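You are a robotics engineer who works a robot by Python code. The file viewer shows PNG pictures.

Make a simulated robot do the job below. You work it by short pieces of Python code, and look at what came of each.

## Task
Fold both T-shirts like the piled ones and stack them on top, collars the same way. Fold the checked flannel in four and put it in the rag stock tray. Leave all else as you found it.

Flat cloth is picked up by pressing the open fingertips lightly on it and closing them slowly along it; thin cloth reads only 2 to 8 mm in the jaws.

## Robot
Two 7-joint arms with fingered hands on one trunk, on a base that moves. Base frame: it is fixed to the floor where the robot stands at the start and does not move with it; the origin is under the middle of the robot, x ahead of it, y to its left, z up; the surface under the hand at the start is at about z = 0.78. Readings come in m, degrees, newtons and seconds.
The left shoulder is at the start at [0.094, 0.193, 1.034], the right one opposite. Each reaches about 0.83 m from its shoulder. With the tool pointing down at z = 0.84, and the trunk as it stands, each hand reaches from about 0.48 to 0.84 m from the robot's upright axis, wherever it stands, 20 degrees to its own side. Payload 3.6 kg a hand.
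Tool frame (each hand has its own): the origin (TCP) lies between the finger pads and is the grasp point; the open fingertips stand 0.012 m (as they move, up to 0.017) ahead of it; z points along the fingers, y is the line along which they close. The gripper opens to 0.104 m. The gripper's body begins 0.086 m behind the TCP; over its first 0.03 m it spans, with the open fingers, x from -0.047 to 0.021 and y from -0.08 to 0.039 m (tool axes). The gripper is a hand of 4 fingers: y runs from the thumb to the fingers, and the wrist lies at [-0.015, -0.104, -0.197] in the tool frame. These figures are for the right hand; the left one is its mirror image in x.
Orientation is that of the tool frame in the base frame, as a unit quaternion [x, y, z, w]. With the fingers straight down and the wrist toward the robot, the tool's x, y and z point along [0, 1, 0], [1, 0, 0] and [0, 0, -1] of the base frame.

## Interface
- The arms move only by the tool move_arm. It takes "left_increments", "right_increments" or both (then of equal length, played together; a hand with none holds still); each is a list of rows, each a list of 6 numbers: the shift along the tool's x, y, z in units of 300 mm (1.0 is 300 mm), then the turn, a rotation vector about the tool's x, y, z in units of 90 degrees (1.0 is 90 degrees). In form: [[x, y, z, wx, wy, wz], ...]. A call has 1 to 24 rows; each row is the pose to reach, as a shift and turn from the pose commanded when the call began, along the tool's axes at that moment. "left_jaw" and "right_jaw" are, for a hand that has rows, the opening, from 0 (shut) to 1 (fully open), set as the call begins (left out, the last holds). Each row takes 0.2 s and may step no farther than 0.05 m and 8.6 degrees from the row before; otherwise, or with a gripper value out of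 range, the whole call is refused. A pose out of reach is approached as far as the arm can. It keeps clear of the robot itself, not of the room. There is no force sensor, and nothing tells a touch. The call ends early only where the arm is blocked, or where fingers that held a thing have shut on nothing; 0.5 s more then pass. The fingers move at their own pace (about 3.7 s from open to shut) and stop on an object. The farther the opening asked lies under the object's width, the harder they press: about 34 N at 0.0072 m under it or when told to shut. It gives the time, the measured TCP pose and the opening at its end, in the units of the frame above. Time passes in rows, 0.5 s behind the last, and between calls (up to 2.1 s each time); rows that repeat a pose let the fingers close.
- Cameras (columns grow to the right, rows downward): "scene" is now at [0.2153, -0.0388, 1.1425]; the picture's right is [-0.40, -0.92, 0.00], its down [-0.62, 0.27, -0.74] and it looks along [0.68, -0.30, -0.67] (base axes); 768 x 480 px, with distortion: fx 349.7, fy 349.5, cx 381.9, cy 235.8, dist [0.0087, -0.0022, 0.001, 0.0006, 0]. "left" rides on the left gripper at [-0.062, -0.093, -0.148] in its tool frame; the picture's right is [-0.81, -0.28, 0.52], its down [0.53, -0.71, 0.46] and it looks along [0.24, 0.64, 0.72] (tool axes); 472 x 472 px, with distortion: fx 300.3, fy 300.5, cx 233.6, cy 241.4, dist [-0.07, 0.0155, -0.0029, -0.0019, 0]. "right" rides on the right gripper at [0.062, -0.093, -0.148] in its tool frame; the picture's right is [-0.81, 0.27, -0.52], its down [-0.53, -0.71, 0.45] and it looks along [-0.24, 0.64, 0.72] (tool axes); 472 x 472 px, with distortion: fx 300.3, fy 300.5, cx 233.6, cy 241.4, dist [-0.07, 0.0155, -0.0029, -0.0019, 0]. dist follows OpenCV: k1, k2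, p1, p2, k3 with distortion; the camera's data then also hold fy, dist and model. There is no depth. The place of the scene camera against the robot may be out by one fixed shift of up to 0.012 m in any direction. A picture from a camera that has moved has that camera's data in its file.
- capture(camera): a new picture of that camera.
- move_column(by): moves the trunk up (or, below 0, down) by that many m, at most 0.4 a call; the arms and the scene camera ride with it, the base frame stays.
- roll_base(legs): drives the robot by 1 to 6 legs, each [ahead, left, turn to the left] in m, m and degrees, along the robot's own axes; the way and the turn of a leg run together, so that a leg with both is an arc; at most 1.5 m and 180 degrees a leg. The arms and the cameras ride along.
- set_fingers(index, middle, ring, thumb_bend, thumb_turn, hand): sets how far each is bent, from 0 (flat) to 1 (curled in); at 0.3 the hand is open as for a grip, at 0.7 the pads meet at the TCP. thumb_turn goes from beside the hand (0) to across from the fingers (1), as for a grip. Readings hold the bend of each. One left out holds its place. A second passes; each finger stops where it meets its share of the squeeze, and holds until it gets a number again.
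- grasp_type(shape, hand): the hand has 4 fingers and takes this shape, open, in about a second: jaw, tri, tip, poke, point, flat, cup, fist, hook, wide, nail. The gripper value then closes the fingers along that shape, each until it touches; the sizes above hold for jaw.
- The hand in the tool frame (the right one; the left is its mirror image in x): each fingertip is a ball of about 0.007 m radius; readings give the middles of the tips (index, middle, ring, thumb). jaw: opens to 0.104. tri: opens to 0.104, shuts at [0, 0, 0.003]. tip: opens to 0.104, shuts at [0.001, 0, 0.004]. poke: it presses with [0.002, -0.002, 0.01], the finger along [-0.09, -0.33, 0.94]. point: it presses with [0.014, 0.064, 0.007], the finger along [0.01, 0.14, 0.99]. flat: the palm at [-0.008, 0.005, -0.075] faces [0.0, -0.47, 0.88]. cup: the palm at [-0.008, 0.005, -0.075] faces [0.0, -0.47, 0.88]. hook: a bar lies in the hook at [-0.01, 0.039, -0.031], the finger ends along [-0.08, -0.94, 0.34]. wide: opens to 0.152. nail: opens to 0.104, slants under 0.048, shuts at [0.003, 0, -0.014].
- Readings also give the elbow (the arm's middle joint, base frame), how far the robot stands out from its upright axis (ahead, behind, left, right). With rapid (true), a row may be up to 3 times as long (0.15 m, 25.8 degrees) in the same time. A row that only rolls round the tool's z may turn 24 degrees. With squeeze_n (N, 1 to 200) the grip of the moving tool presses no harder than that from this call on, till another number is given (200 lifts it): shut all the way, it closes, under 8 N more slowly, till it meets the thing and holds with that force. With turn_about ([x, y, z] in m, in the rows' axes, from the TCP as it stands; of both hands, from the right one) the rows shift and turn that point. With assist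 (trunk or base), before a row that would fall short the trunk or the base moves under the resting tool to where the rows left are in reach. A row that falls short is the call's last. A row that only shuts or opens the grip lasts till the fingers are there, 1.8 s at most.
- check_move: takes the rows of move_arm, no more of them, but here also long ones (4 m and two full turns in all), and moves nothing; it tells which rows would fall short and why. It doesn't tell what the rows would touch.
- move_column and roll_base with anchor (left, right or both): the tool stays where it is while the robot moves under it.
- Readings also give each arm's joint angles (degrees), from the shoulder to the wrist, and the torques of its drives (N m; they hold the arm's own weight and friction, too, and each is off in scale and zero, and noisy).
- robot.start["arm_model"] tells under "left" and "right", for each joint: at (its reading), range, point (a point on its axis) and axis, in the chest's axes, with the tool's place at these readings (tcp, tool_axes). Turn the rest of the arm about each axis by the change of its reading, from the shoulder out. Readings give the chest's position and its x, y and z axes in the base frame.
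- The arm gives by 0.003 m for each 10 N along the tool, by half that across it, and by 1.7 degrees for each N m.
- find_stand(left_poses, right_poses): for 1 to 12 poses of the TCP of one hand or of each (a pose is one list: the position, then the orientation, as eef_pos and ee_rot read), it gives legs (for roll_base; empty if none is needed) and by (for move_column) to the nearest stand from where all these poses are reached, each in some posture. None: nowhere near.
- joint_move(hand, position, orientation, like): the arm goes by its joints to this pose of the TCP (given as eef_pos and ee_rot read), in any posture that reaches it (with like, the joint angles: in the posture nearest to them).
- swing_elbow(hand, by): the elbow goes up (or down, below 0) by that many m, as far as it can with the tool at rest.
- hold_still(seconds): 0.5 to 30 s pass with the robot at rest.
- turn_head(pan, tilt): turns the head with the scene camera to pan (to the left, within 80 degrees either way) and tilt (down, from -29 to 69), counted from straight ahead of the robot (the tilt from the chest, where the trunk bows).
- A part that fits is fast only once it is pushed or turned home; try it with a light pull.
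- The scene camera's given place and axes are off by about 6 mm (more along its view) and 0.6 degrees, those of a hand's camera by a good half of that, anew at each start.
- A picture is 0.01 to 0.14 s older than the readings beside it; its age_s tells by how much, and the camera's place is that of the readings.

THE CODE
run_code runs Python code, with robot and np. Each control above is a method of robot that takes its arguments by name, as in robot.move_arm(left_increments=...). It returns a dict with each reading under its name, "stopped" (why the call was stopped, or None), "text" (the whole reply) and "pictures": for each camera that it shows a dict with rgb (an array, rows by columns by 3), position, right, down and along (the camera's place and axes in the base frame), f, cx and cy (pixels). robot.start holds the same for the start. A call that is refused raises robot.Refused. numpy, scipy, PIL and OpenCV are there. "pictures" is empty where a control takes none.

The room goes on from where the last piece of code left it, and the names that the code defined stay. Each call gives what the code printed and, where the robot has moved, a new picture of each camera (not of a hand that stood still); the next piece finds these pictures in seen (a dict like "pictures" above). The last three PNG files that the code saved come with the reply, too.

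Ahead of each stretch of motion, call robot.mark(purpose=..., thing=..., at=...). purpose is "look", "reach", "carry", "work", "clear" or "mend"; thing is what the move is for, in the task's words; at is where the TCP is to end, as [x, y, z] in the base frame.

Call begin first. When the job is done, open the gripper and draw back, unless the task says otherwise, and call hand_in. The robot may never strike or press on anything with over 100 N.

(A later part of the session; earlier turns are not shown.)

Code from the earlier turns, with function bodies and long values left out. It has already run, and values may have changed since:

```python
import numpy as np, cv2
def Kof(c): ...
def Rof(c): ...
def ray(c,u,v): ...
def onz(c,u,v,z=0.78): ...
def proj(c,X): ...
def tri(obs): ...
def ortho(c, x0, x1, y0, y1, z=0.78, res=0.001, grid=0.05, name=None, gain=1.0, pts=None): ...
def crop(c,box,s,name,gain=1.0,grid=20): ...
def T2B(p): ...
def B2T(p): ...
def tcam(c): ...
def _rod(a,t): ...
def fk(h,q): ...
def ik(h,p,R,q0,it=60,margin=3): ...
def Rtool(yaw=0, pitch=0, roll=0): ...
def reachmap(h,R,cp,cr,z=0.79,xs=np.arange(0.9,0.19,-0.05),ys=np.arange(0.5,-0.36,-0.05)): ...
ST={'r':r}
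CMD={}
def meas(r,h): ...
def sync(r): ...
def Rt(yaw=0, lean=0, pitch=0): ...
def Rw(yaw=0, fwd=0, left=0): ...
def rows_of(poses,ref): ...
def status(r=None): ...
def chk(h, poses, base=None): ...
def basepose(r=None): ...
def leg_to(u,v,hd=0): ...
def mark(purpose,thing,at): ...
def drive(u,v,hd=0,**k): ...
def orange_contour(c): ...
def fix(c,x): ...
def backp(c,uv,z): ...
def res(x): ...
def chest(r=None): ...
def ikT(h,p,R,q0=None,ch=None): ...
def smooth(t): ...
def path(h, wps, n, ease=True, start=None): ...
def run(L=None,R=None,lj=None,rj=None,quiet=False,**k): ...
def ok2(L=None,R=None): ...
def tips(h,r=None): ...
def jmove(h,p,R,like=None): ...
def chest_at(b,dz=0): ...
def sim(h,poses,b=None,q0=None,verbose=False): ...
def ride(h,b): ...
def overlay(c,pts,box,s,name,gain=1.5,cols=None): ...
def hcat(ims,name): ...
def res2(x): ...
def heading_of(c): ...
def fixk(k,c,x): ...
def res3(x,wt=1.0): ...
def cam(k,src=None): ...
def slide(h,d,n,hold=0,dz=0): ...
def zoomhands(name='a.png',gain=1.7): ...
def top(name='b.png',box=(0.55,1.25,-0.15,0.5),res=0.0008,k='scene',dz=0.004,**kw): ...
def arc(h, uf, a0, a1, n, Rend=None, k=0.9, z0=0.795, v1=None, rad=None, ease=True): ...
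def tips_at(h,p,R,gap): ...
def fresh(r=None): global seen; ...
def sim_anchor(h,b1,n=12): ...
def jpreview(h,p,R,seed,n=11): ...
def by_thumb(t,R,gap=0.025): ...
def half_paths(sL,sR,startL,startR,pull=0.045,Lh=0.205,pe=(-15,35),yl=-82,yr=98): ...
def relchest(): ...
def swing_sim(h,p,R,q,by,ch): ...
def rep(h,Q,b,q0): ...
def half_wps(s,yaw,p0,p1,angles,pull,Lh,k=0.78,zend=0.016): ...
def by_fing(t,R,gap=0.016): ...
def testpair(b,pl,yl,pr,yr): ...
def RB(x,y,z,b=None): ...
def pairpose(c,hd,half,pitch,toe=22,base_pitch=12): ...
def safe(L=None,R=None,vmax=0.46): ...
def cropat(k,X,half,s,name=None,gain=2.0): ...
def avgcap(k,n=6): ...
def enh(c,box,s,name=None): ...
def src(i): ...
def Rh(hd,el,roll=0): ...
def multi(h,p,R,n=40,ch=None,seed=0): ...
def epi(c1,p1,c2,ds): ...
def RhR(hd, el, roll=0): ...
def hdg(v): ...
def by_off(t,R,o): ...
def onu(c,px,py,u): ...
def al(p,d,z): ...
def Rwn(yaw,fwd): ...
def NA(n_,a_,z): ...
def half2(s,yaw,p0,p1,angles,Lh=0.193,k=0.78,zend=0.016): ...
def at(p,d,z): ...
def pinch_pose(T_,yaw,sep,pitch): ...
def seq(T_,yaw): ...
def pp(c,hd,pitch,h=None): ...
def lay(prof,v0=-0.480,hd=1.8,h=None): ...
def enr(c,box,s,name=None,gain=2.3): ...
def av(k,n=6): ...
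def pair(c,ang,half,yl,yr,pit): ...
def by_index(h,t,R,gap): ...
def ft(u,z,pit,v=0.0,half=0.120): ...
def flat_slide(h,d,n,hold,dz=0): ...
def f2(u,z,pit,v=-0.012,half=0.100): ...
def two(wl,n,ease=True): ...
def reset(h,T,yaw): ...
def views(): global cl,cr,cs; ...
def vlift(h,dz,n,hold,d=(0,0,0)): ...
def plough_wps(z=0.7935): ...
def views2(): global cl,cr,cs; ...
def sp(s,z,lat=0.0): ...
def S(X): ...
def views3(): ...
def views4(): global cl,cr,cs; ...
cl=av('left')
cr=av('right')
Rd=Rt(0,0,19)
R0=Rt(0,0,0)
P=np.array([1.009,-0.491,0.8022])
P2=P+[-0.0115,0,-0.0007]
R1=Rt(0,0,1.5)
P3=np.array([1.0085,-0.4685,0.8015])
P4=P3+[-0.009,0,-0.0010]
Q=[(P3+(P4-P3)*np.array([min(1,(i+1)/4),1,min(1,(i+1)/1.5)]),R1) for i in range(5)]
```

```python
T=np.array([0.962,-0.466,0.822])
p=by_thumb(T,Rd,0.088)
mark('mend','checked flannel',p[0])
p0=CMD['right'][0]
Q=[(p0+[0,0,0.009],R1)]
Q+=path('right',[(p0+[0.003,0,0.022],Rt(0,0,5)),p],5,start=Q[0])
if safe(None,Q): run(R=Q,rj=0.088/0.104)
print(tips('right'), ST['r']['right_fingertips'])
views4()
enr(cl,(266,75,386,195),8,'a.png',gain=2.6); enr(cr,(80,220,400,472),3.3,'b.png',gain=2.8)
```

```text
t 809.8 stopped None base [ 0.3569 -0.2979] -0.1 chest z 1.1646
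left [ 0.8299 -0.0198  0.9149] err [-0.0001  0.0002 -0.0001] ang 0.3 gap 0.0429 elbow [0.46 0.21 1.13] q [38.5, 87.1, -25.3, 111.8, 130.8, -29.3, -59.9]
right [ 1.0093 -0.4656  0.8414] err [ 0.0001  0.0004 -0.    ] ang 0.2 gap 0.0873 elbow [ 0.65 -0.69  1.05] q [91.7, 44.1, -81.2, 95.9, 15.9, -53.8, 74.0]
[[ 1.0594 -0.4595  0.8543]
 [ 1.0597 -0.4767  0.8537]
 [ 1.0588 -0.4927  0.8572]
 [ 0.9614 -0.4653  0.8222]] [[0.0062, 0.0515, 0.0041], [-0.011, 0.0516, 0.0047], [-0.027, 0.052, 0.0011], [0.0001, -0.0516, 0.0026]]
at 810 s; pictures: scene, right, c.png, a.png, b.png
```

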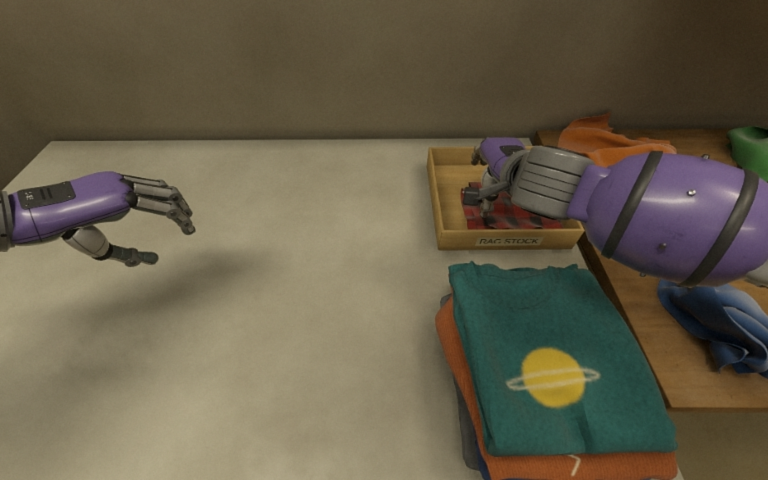

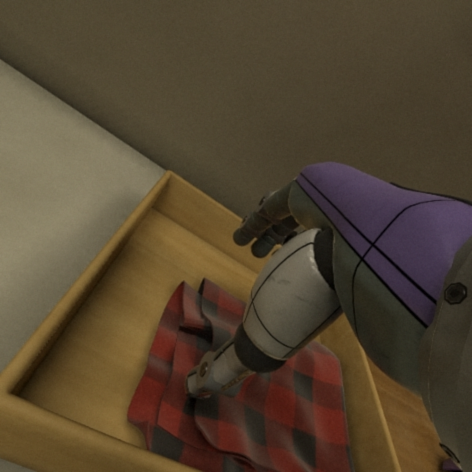

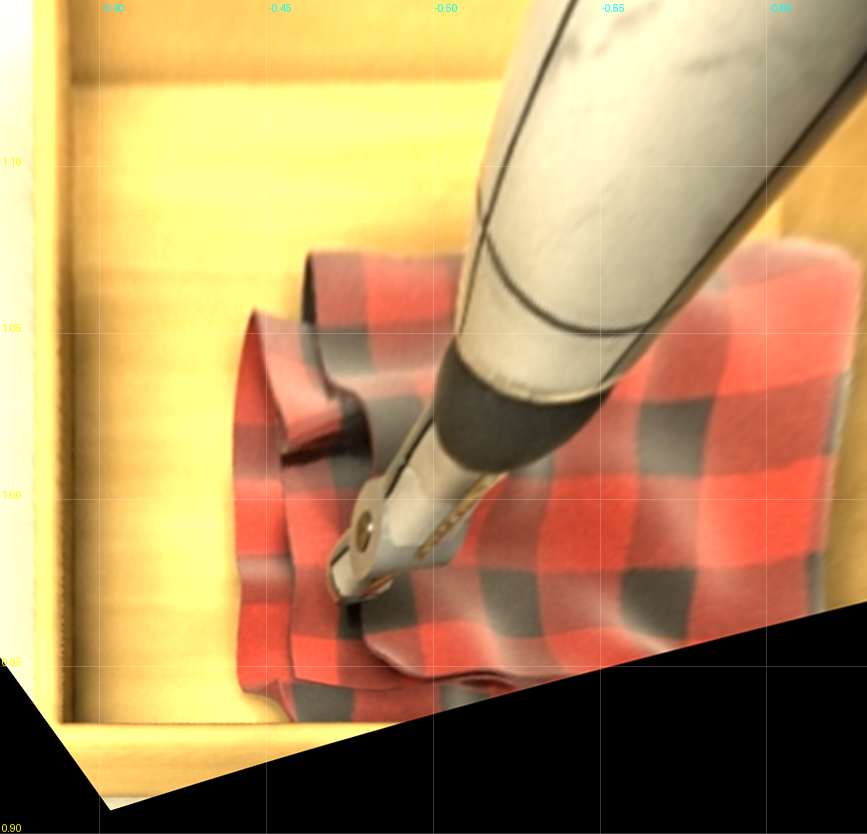

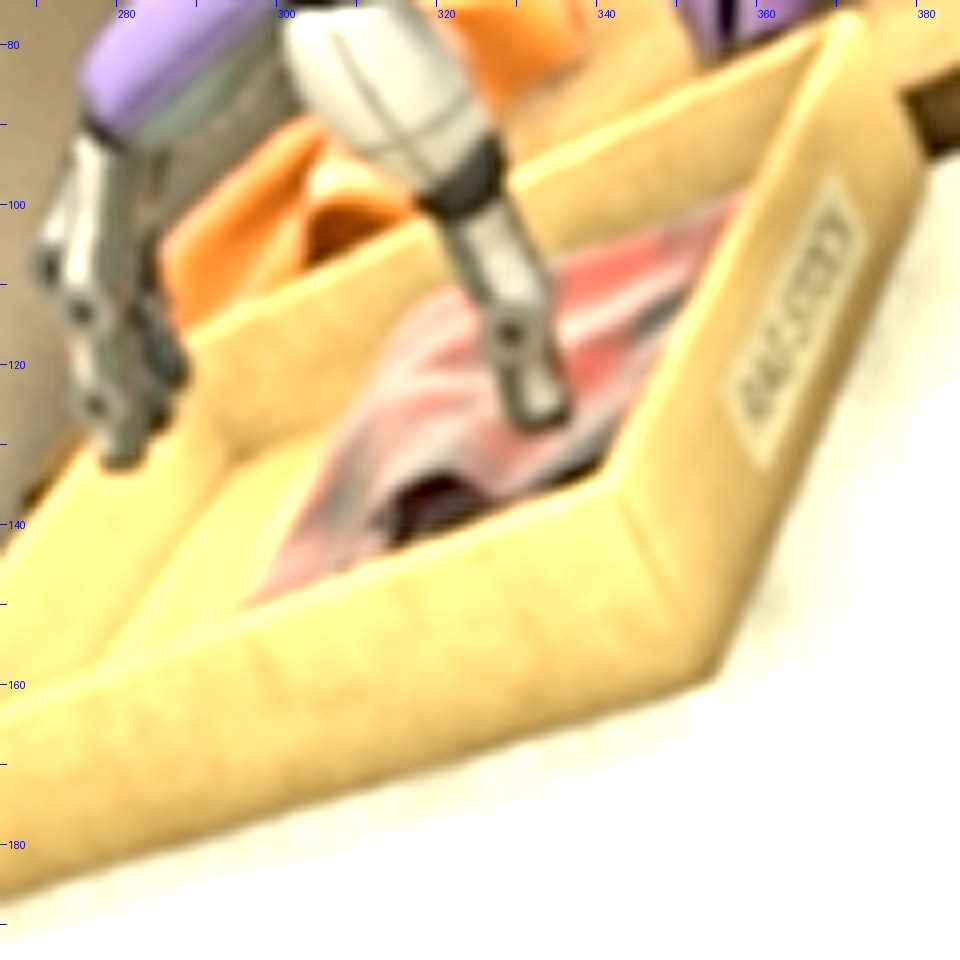

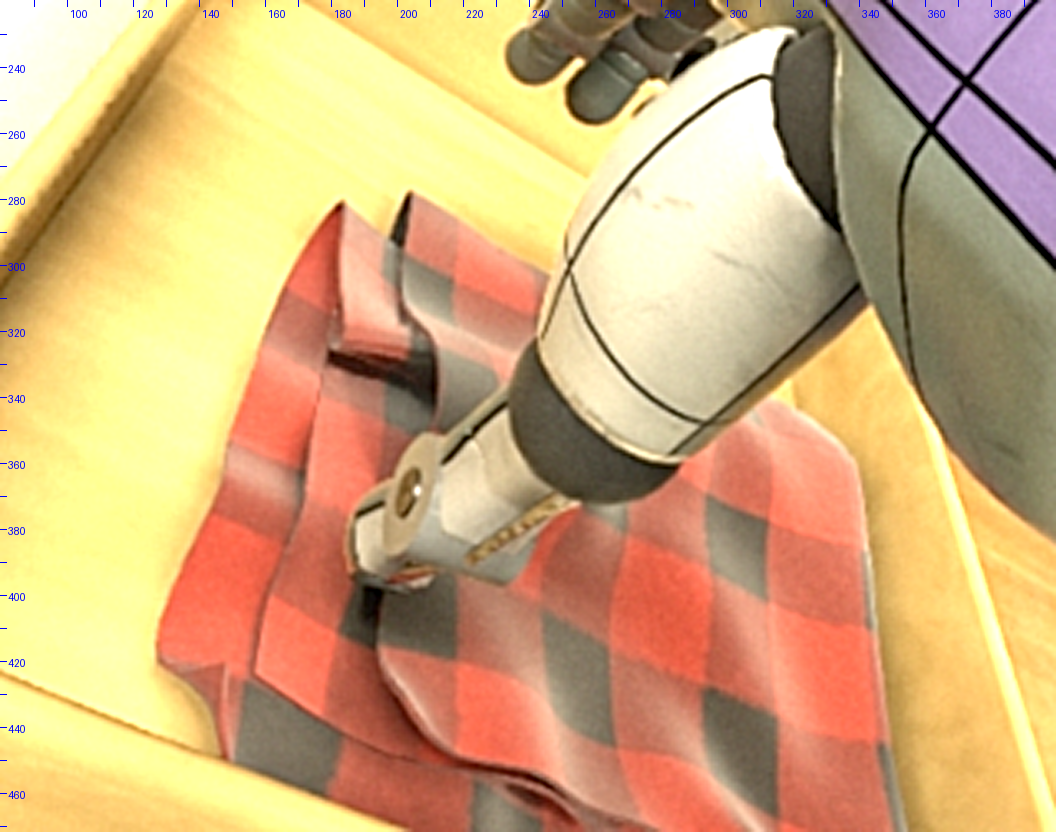

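```python
QR=path('right',[(np.array([1.0,-0.46,0.90]),Rt(0,0,19)),(np.array([0.93,-0.40,0.98]),Rt(8,0,22)),(np.array([0.84,-0.30,1.02]),Rt(20,0,28))],14)
QL=path('left',[(np.array([0.80,0.02,0.98]),Rt(-40,0,25))],14)
for h,Q in (('right',QR),('left',QL)):
    E,EL,q=sim(h,Q); print(h,E.max()); print(EL[::3].round(2)); print(q[-1].round(0))
print(safe(QL,QR))
```

```text
right 0.0002557759954339353
[[ 0.65 -0.69  1.05]
 [ 0.65 -0.7   1.08]
 [ 0.65 -0.71  1.1 ]
 [ 0.66 -0.69  1.1 ]
 [ 0.68 -0.67  1.1 ]]
[105.  39. -78. 139.  22. -84.  76.]
left 0.00028650026776934936
[[0.46 0.21 1.13]
 [0.46 0.21 1.17]
 [0.45 0.21 1.2 ]
 [0.43 0.2  1.21]
 [0.41 0.2  1.22]]
[ 64. 107. -54. 120. 161. -21. -77.]
left note: q2 [ 64. 107. -54. 120. 161. -21. -77.]
True
at 810 s; pictures: scene
```

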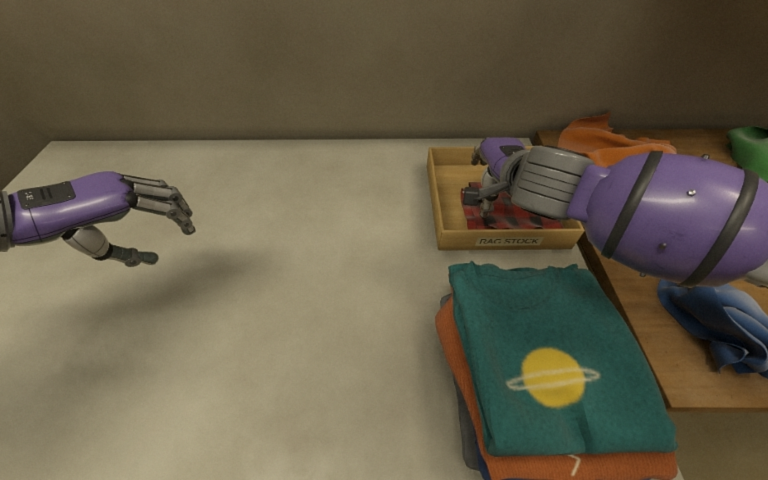

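```python
QR=path('right',[(np.array([1.003,-0.458,0.905]),Rt(0,0,21)),(np.array([0.96,-0.41,0.985]),Rt(8,0,30)),(np.array([0.90,-0.31,1.03]),Rt(22,0,40))],12)
QL=path('left',[(np.array([0.82,0.0,0.965]),Rt(-45,0,38))],12)
for h,Q in (('right',QR),('left',QL)):
    E,EL,q=sim(h,Q); print(h,E.max()); print(EL[::3].round(2)); print(q[-1].round(0))
mark('clear','checked flannel',QR[-1][0])
if safe(QL,QR): run(QL,QR,lj=1,rj=1)
cs=av('scene'); cl=av('left'); cr=av('right')
enr(cs,(400,110,720,480),3,'a.png',gain=2.0)
ortho(cr,0.90,1.15,-0.63,-0.37,z=0.792,res=0.0003,gain=2.6,name='c.png')
```

```text
right 0.0002793411778209758
[[ 0.65 -0.69  1.05]
 [ 0.65 -0.7   1.07]
 [ 0.64 -0.71  1.09]
 [ 0.65 -0.7   1.08]]
[ 99.  44. -77. 132.   7. -67.  75.]
left 0.0002992094241258808
[[0.46 0.21 1.13]
 [0.46 0.21 1.16]
 [0.44 0.21 1.15]
 [0.42 0.21 1.13]]
[ 143.  100. -129.  114.  161.  -28.  -88.]
left note: q2 [ 143.  100. -129.  114.  161.  -28.  -88.]
t 812.8 stopped None base [ 0.3569 -0.2979] -0.1 chest z 1.1646
left [0.8198 0.0003 0.9645] err [-0.0002  0.0003 -0.0005] ang 0.3 gap 0.1035 elbow [0.41 0.21 1.13] q [136.0, 99.4, -123.5, 114.0, 165.0, -27.4, -91.9]
right [ 0.8994 -0.3095  1.0299] err [-0.0006  0.0005 -0.0001] ang 0.1 gap 0.0995 elbow [ 0.66 -0.68  1.08] q [99.9, 43.5, -78.2, 132.0, 6.4, -67.0, 75.5]
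at 813 s; pictures: scene, right, left, a.png, c.png
```

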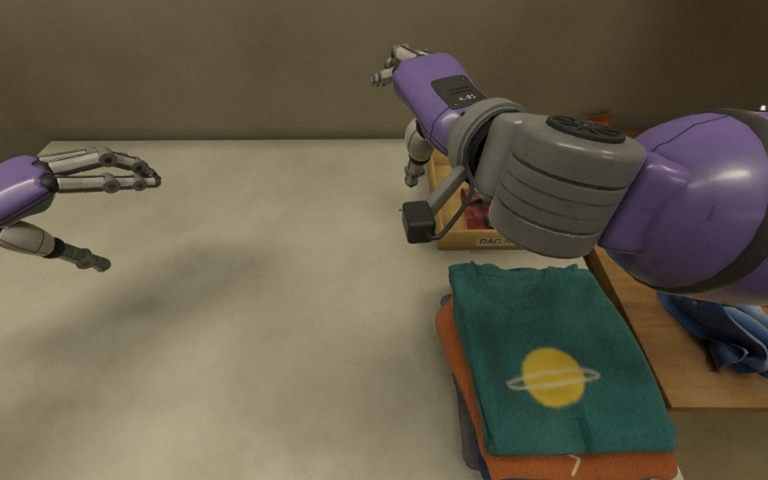

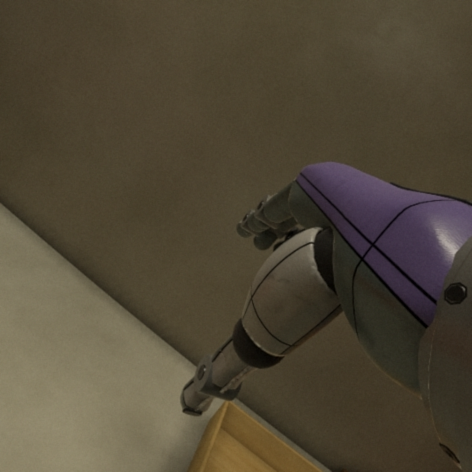

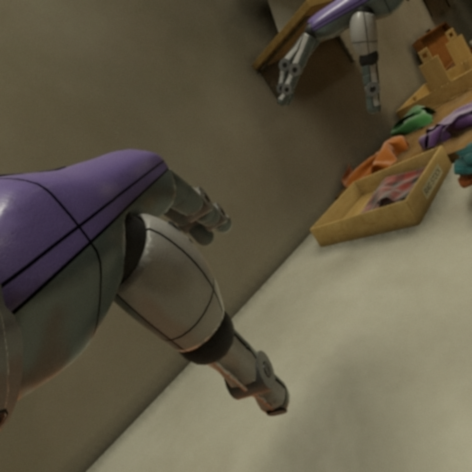

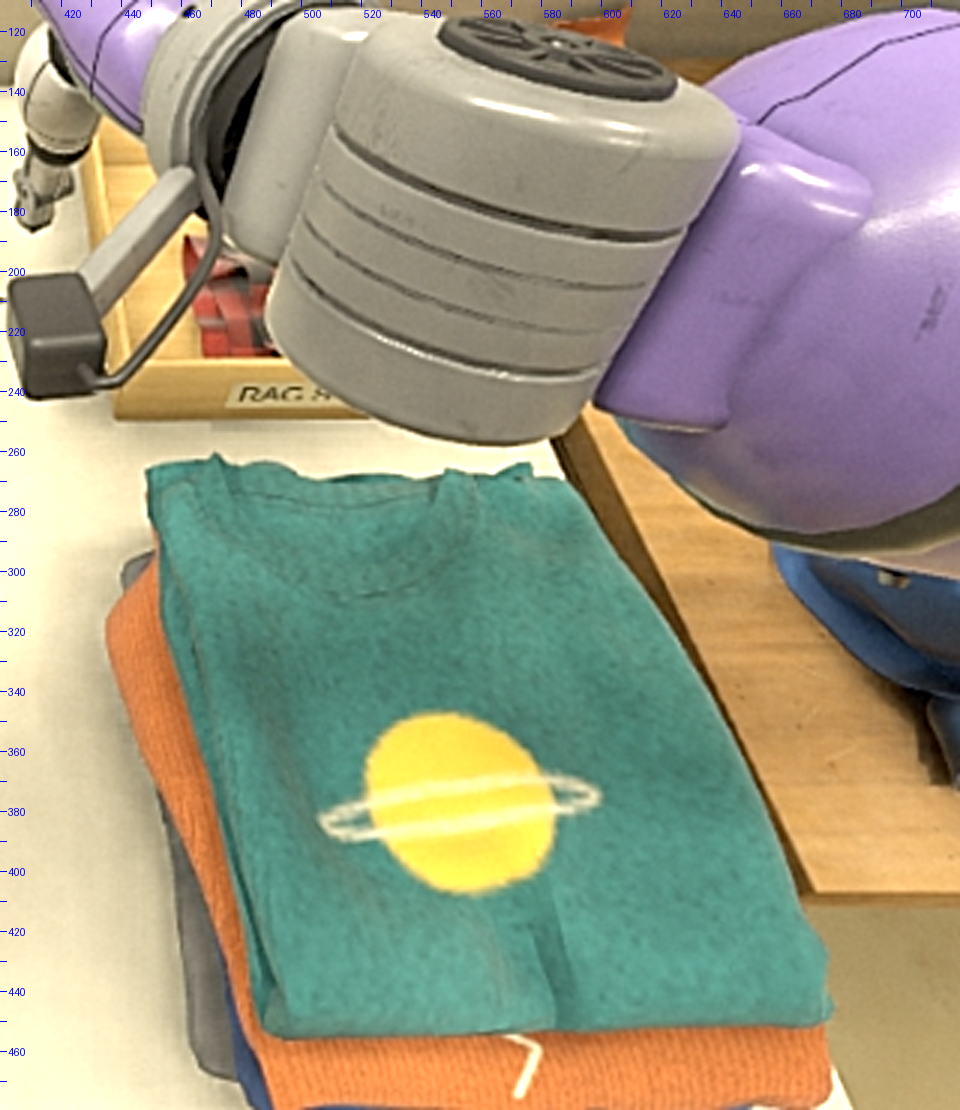

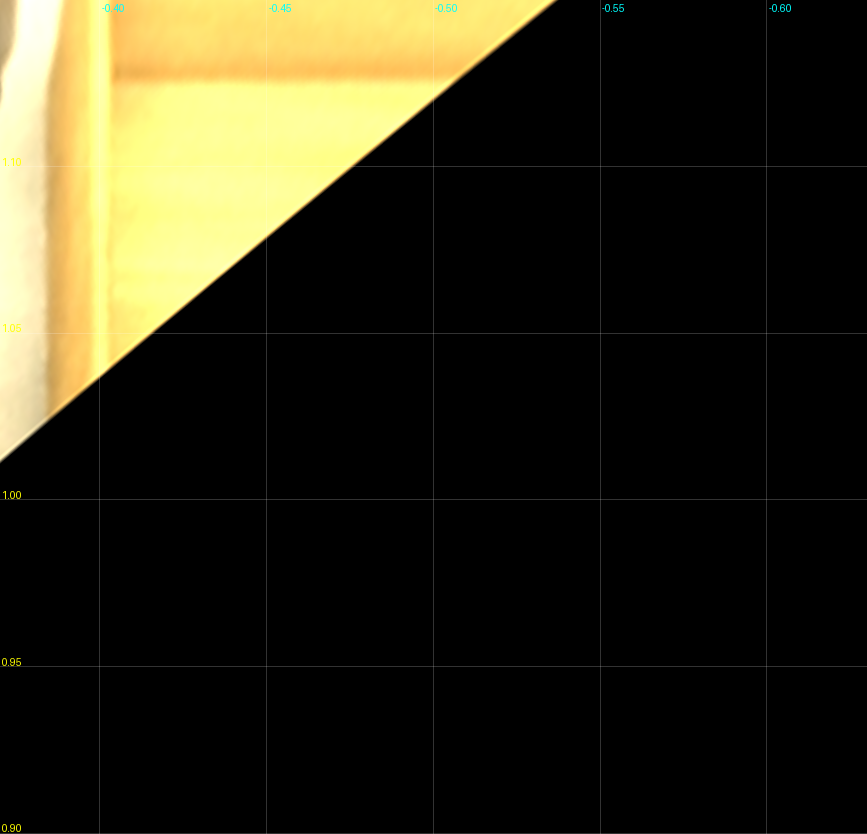

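```python
enr(cl,(300,90,472,260),6,'a.png',gain=2.2)
print(tips('right').round(3)); print(tips('left').round(3))
```

```text
[[ 0.941 -0.287  1.066]
 [ 0.948 -0.302  1.065]
 [ 0.952 -0.317  1.067]
 [ 0.859 -0.326  0.991]]
[[ 0.849 -0.038  0.998]
 [ 0.863 -0.027  0.997]
 [ 0.872 -0.013  1.   ]
 [ 0.788  0.033  0.927]]
at 813 s; pictures: a.png
```

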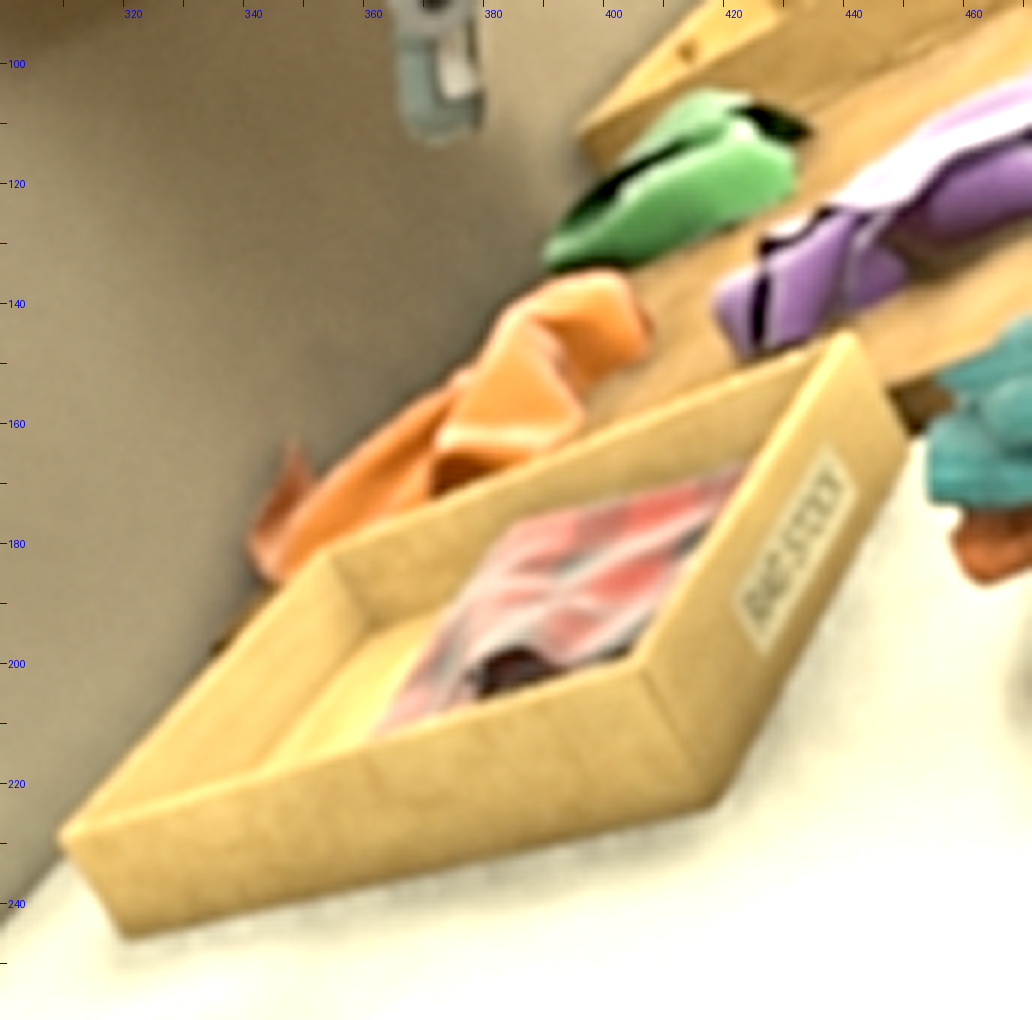

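Request:
hand_in()

```text
Handed in.
```

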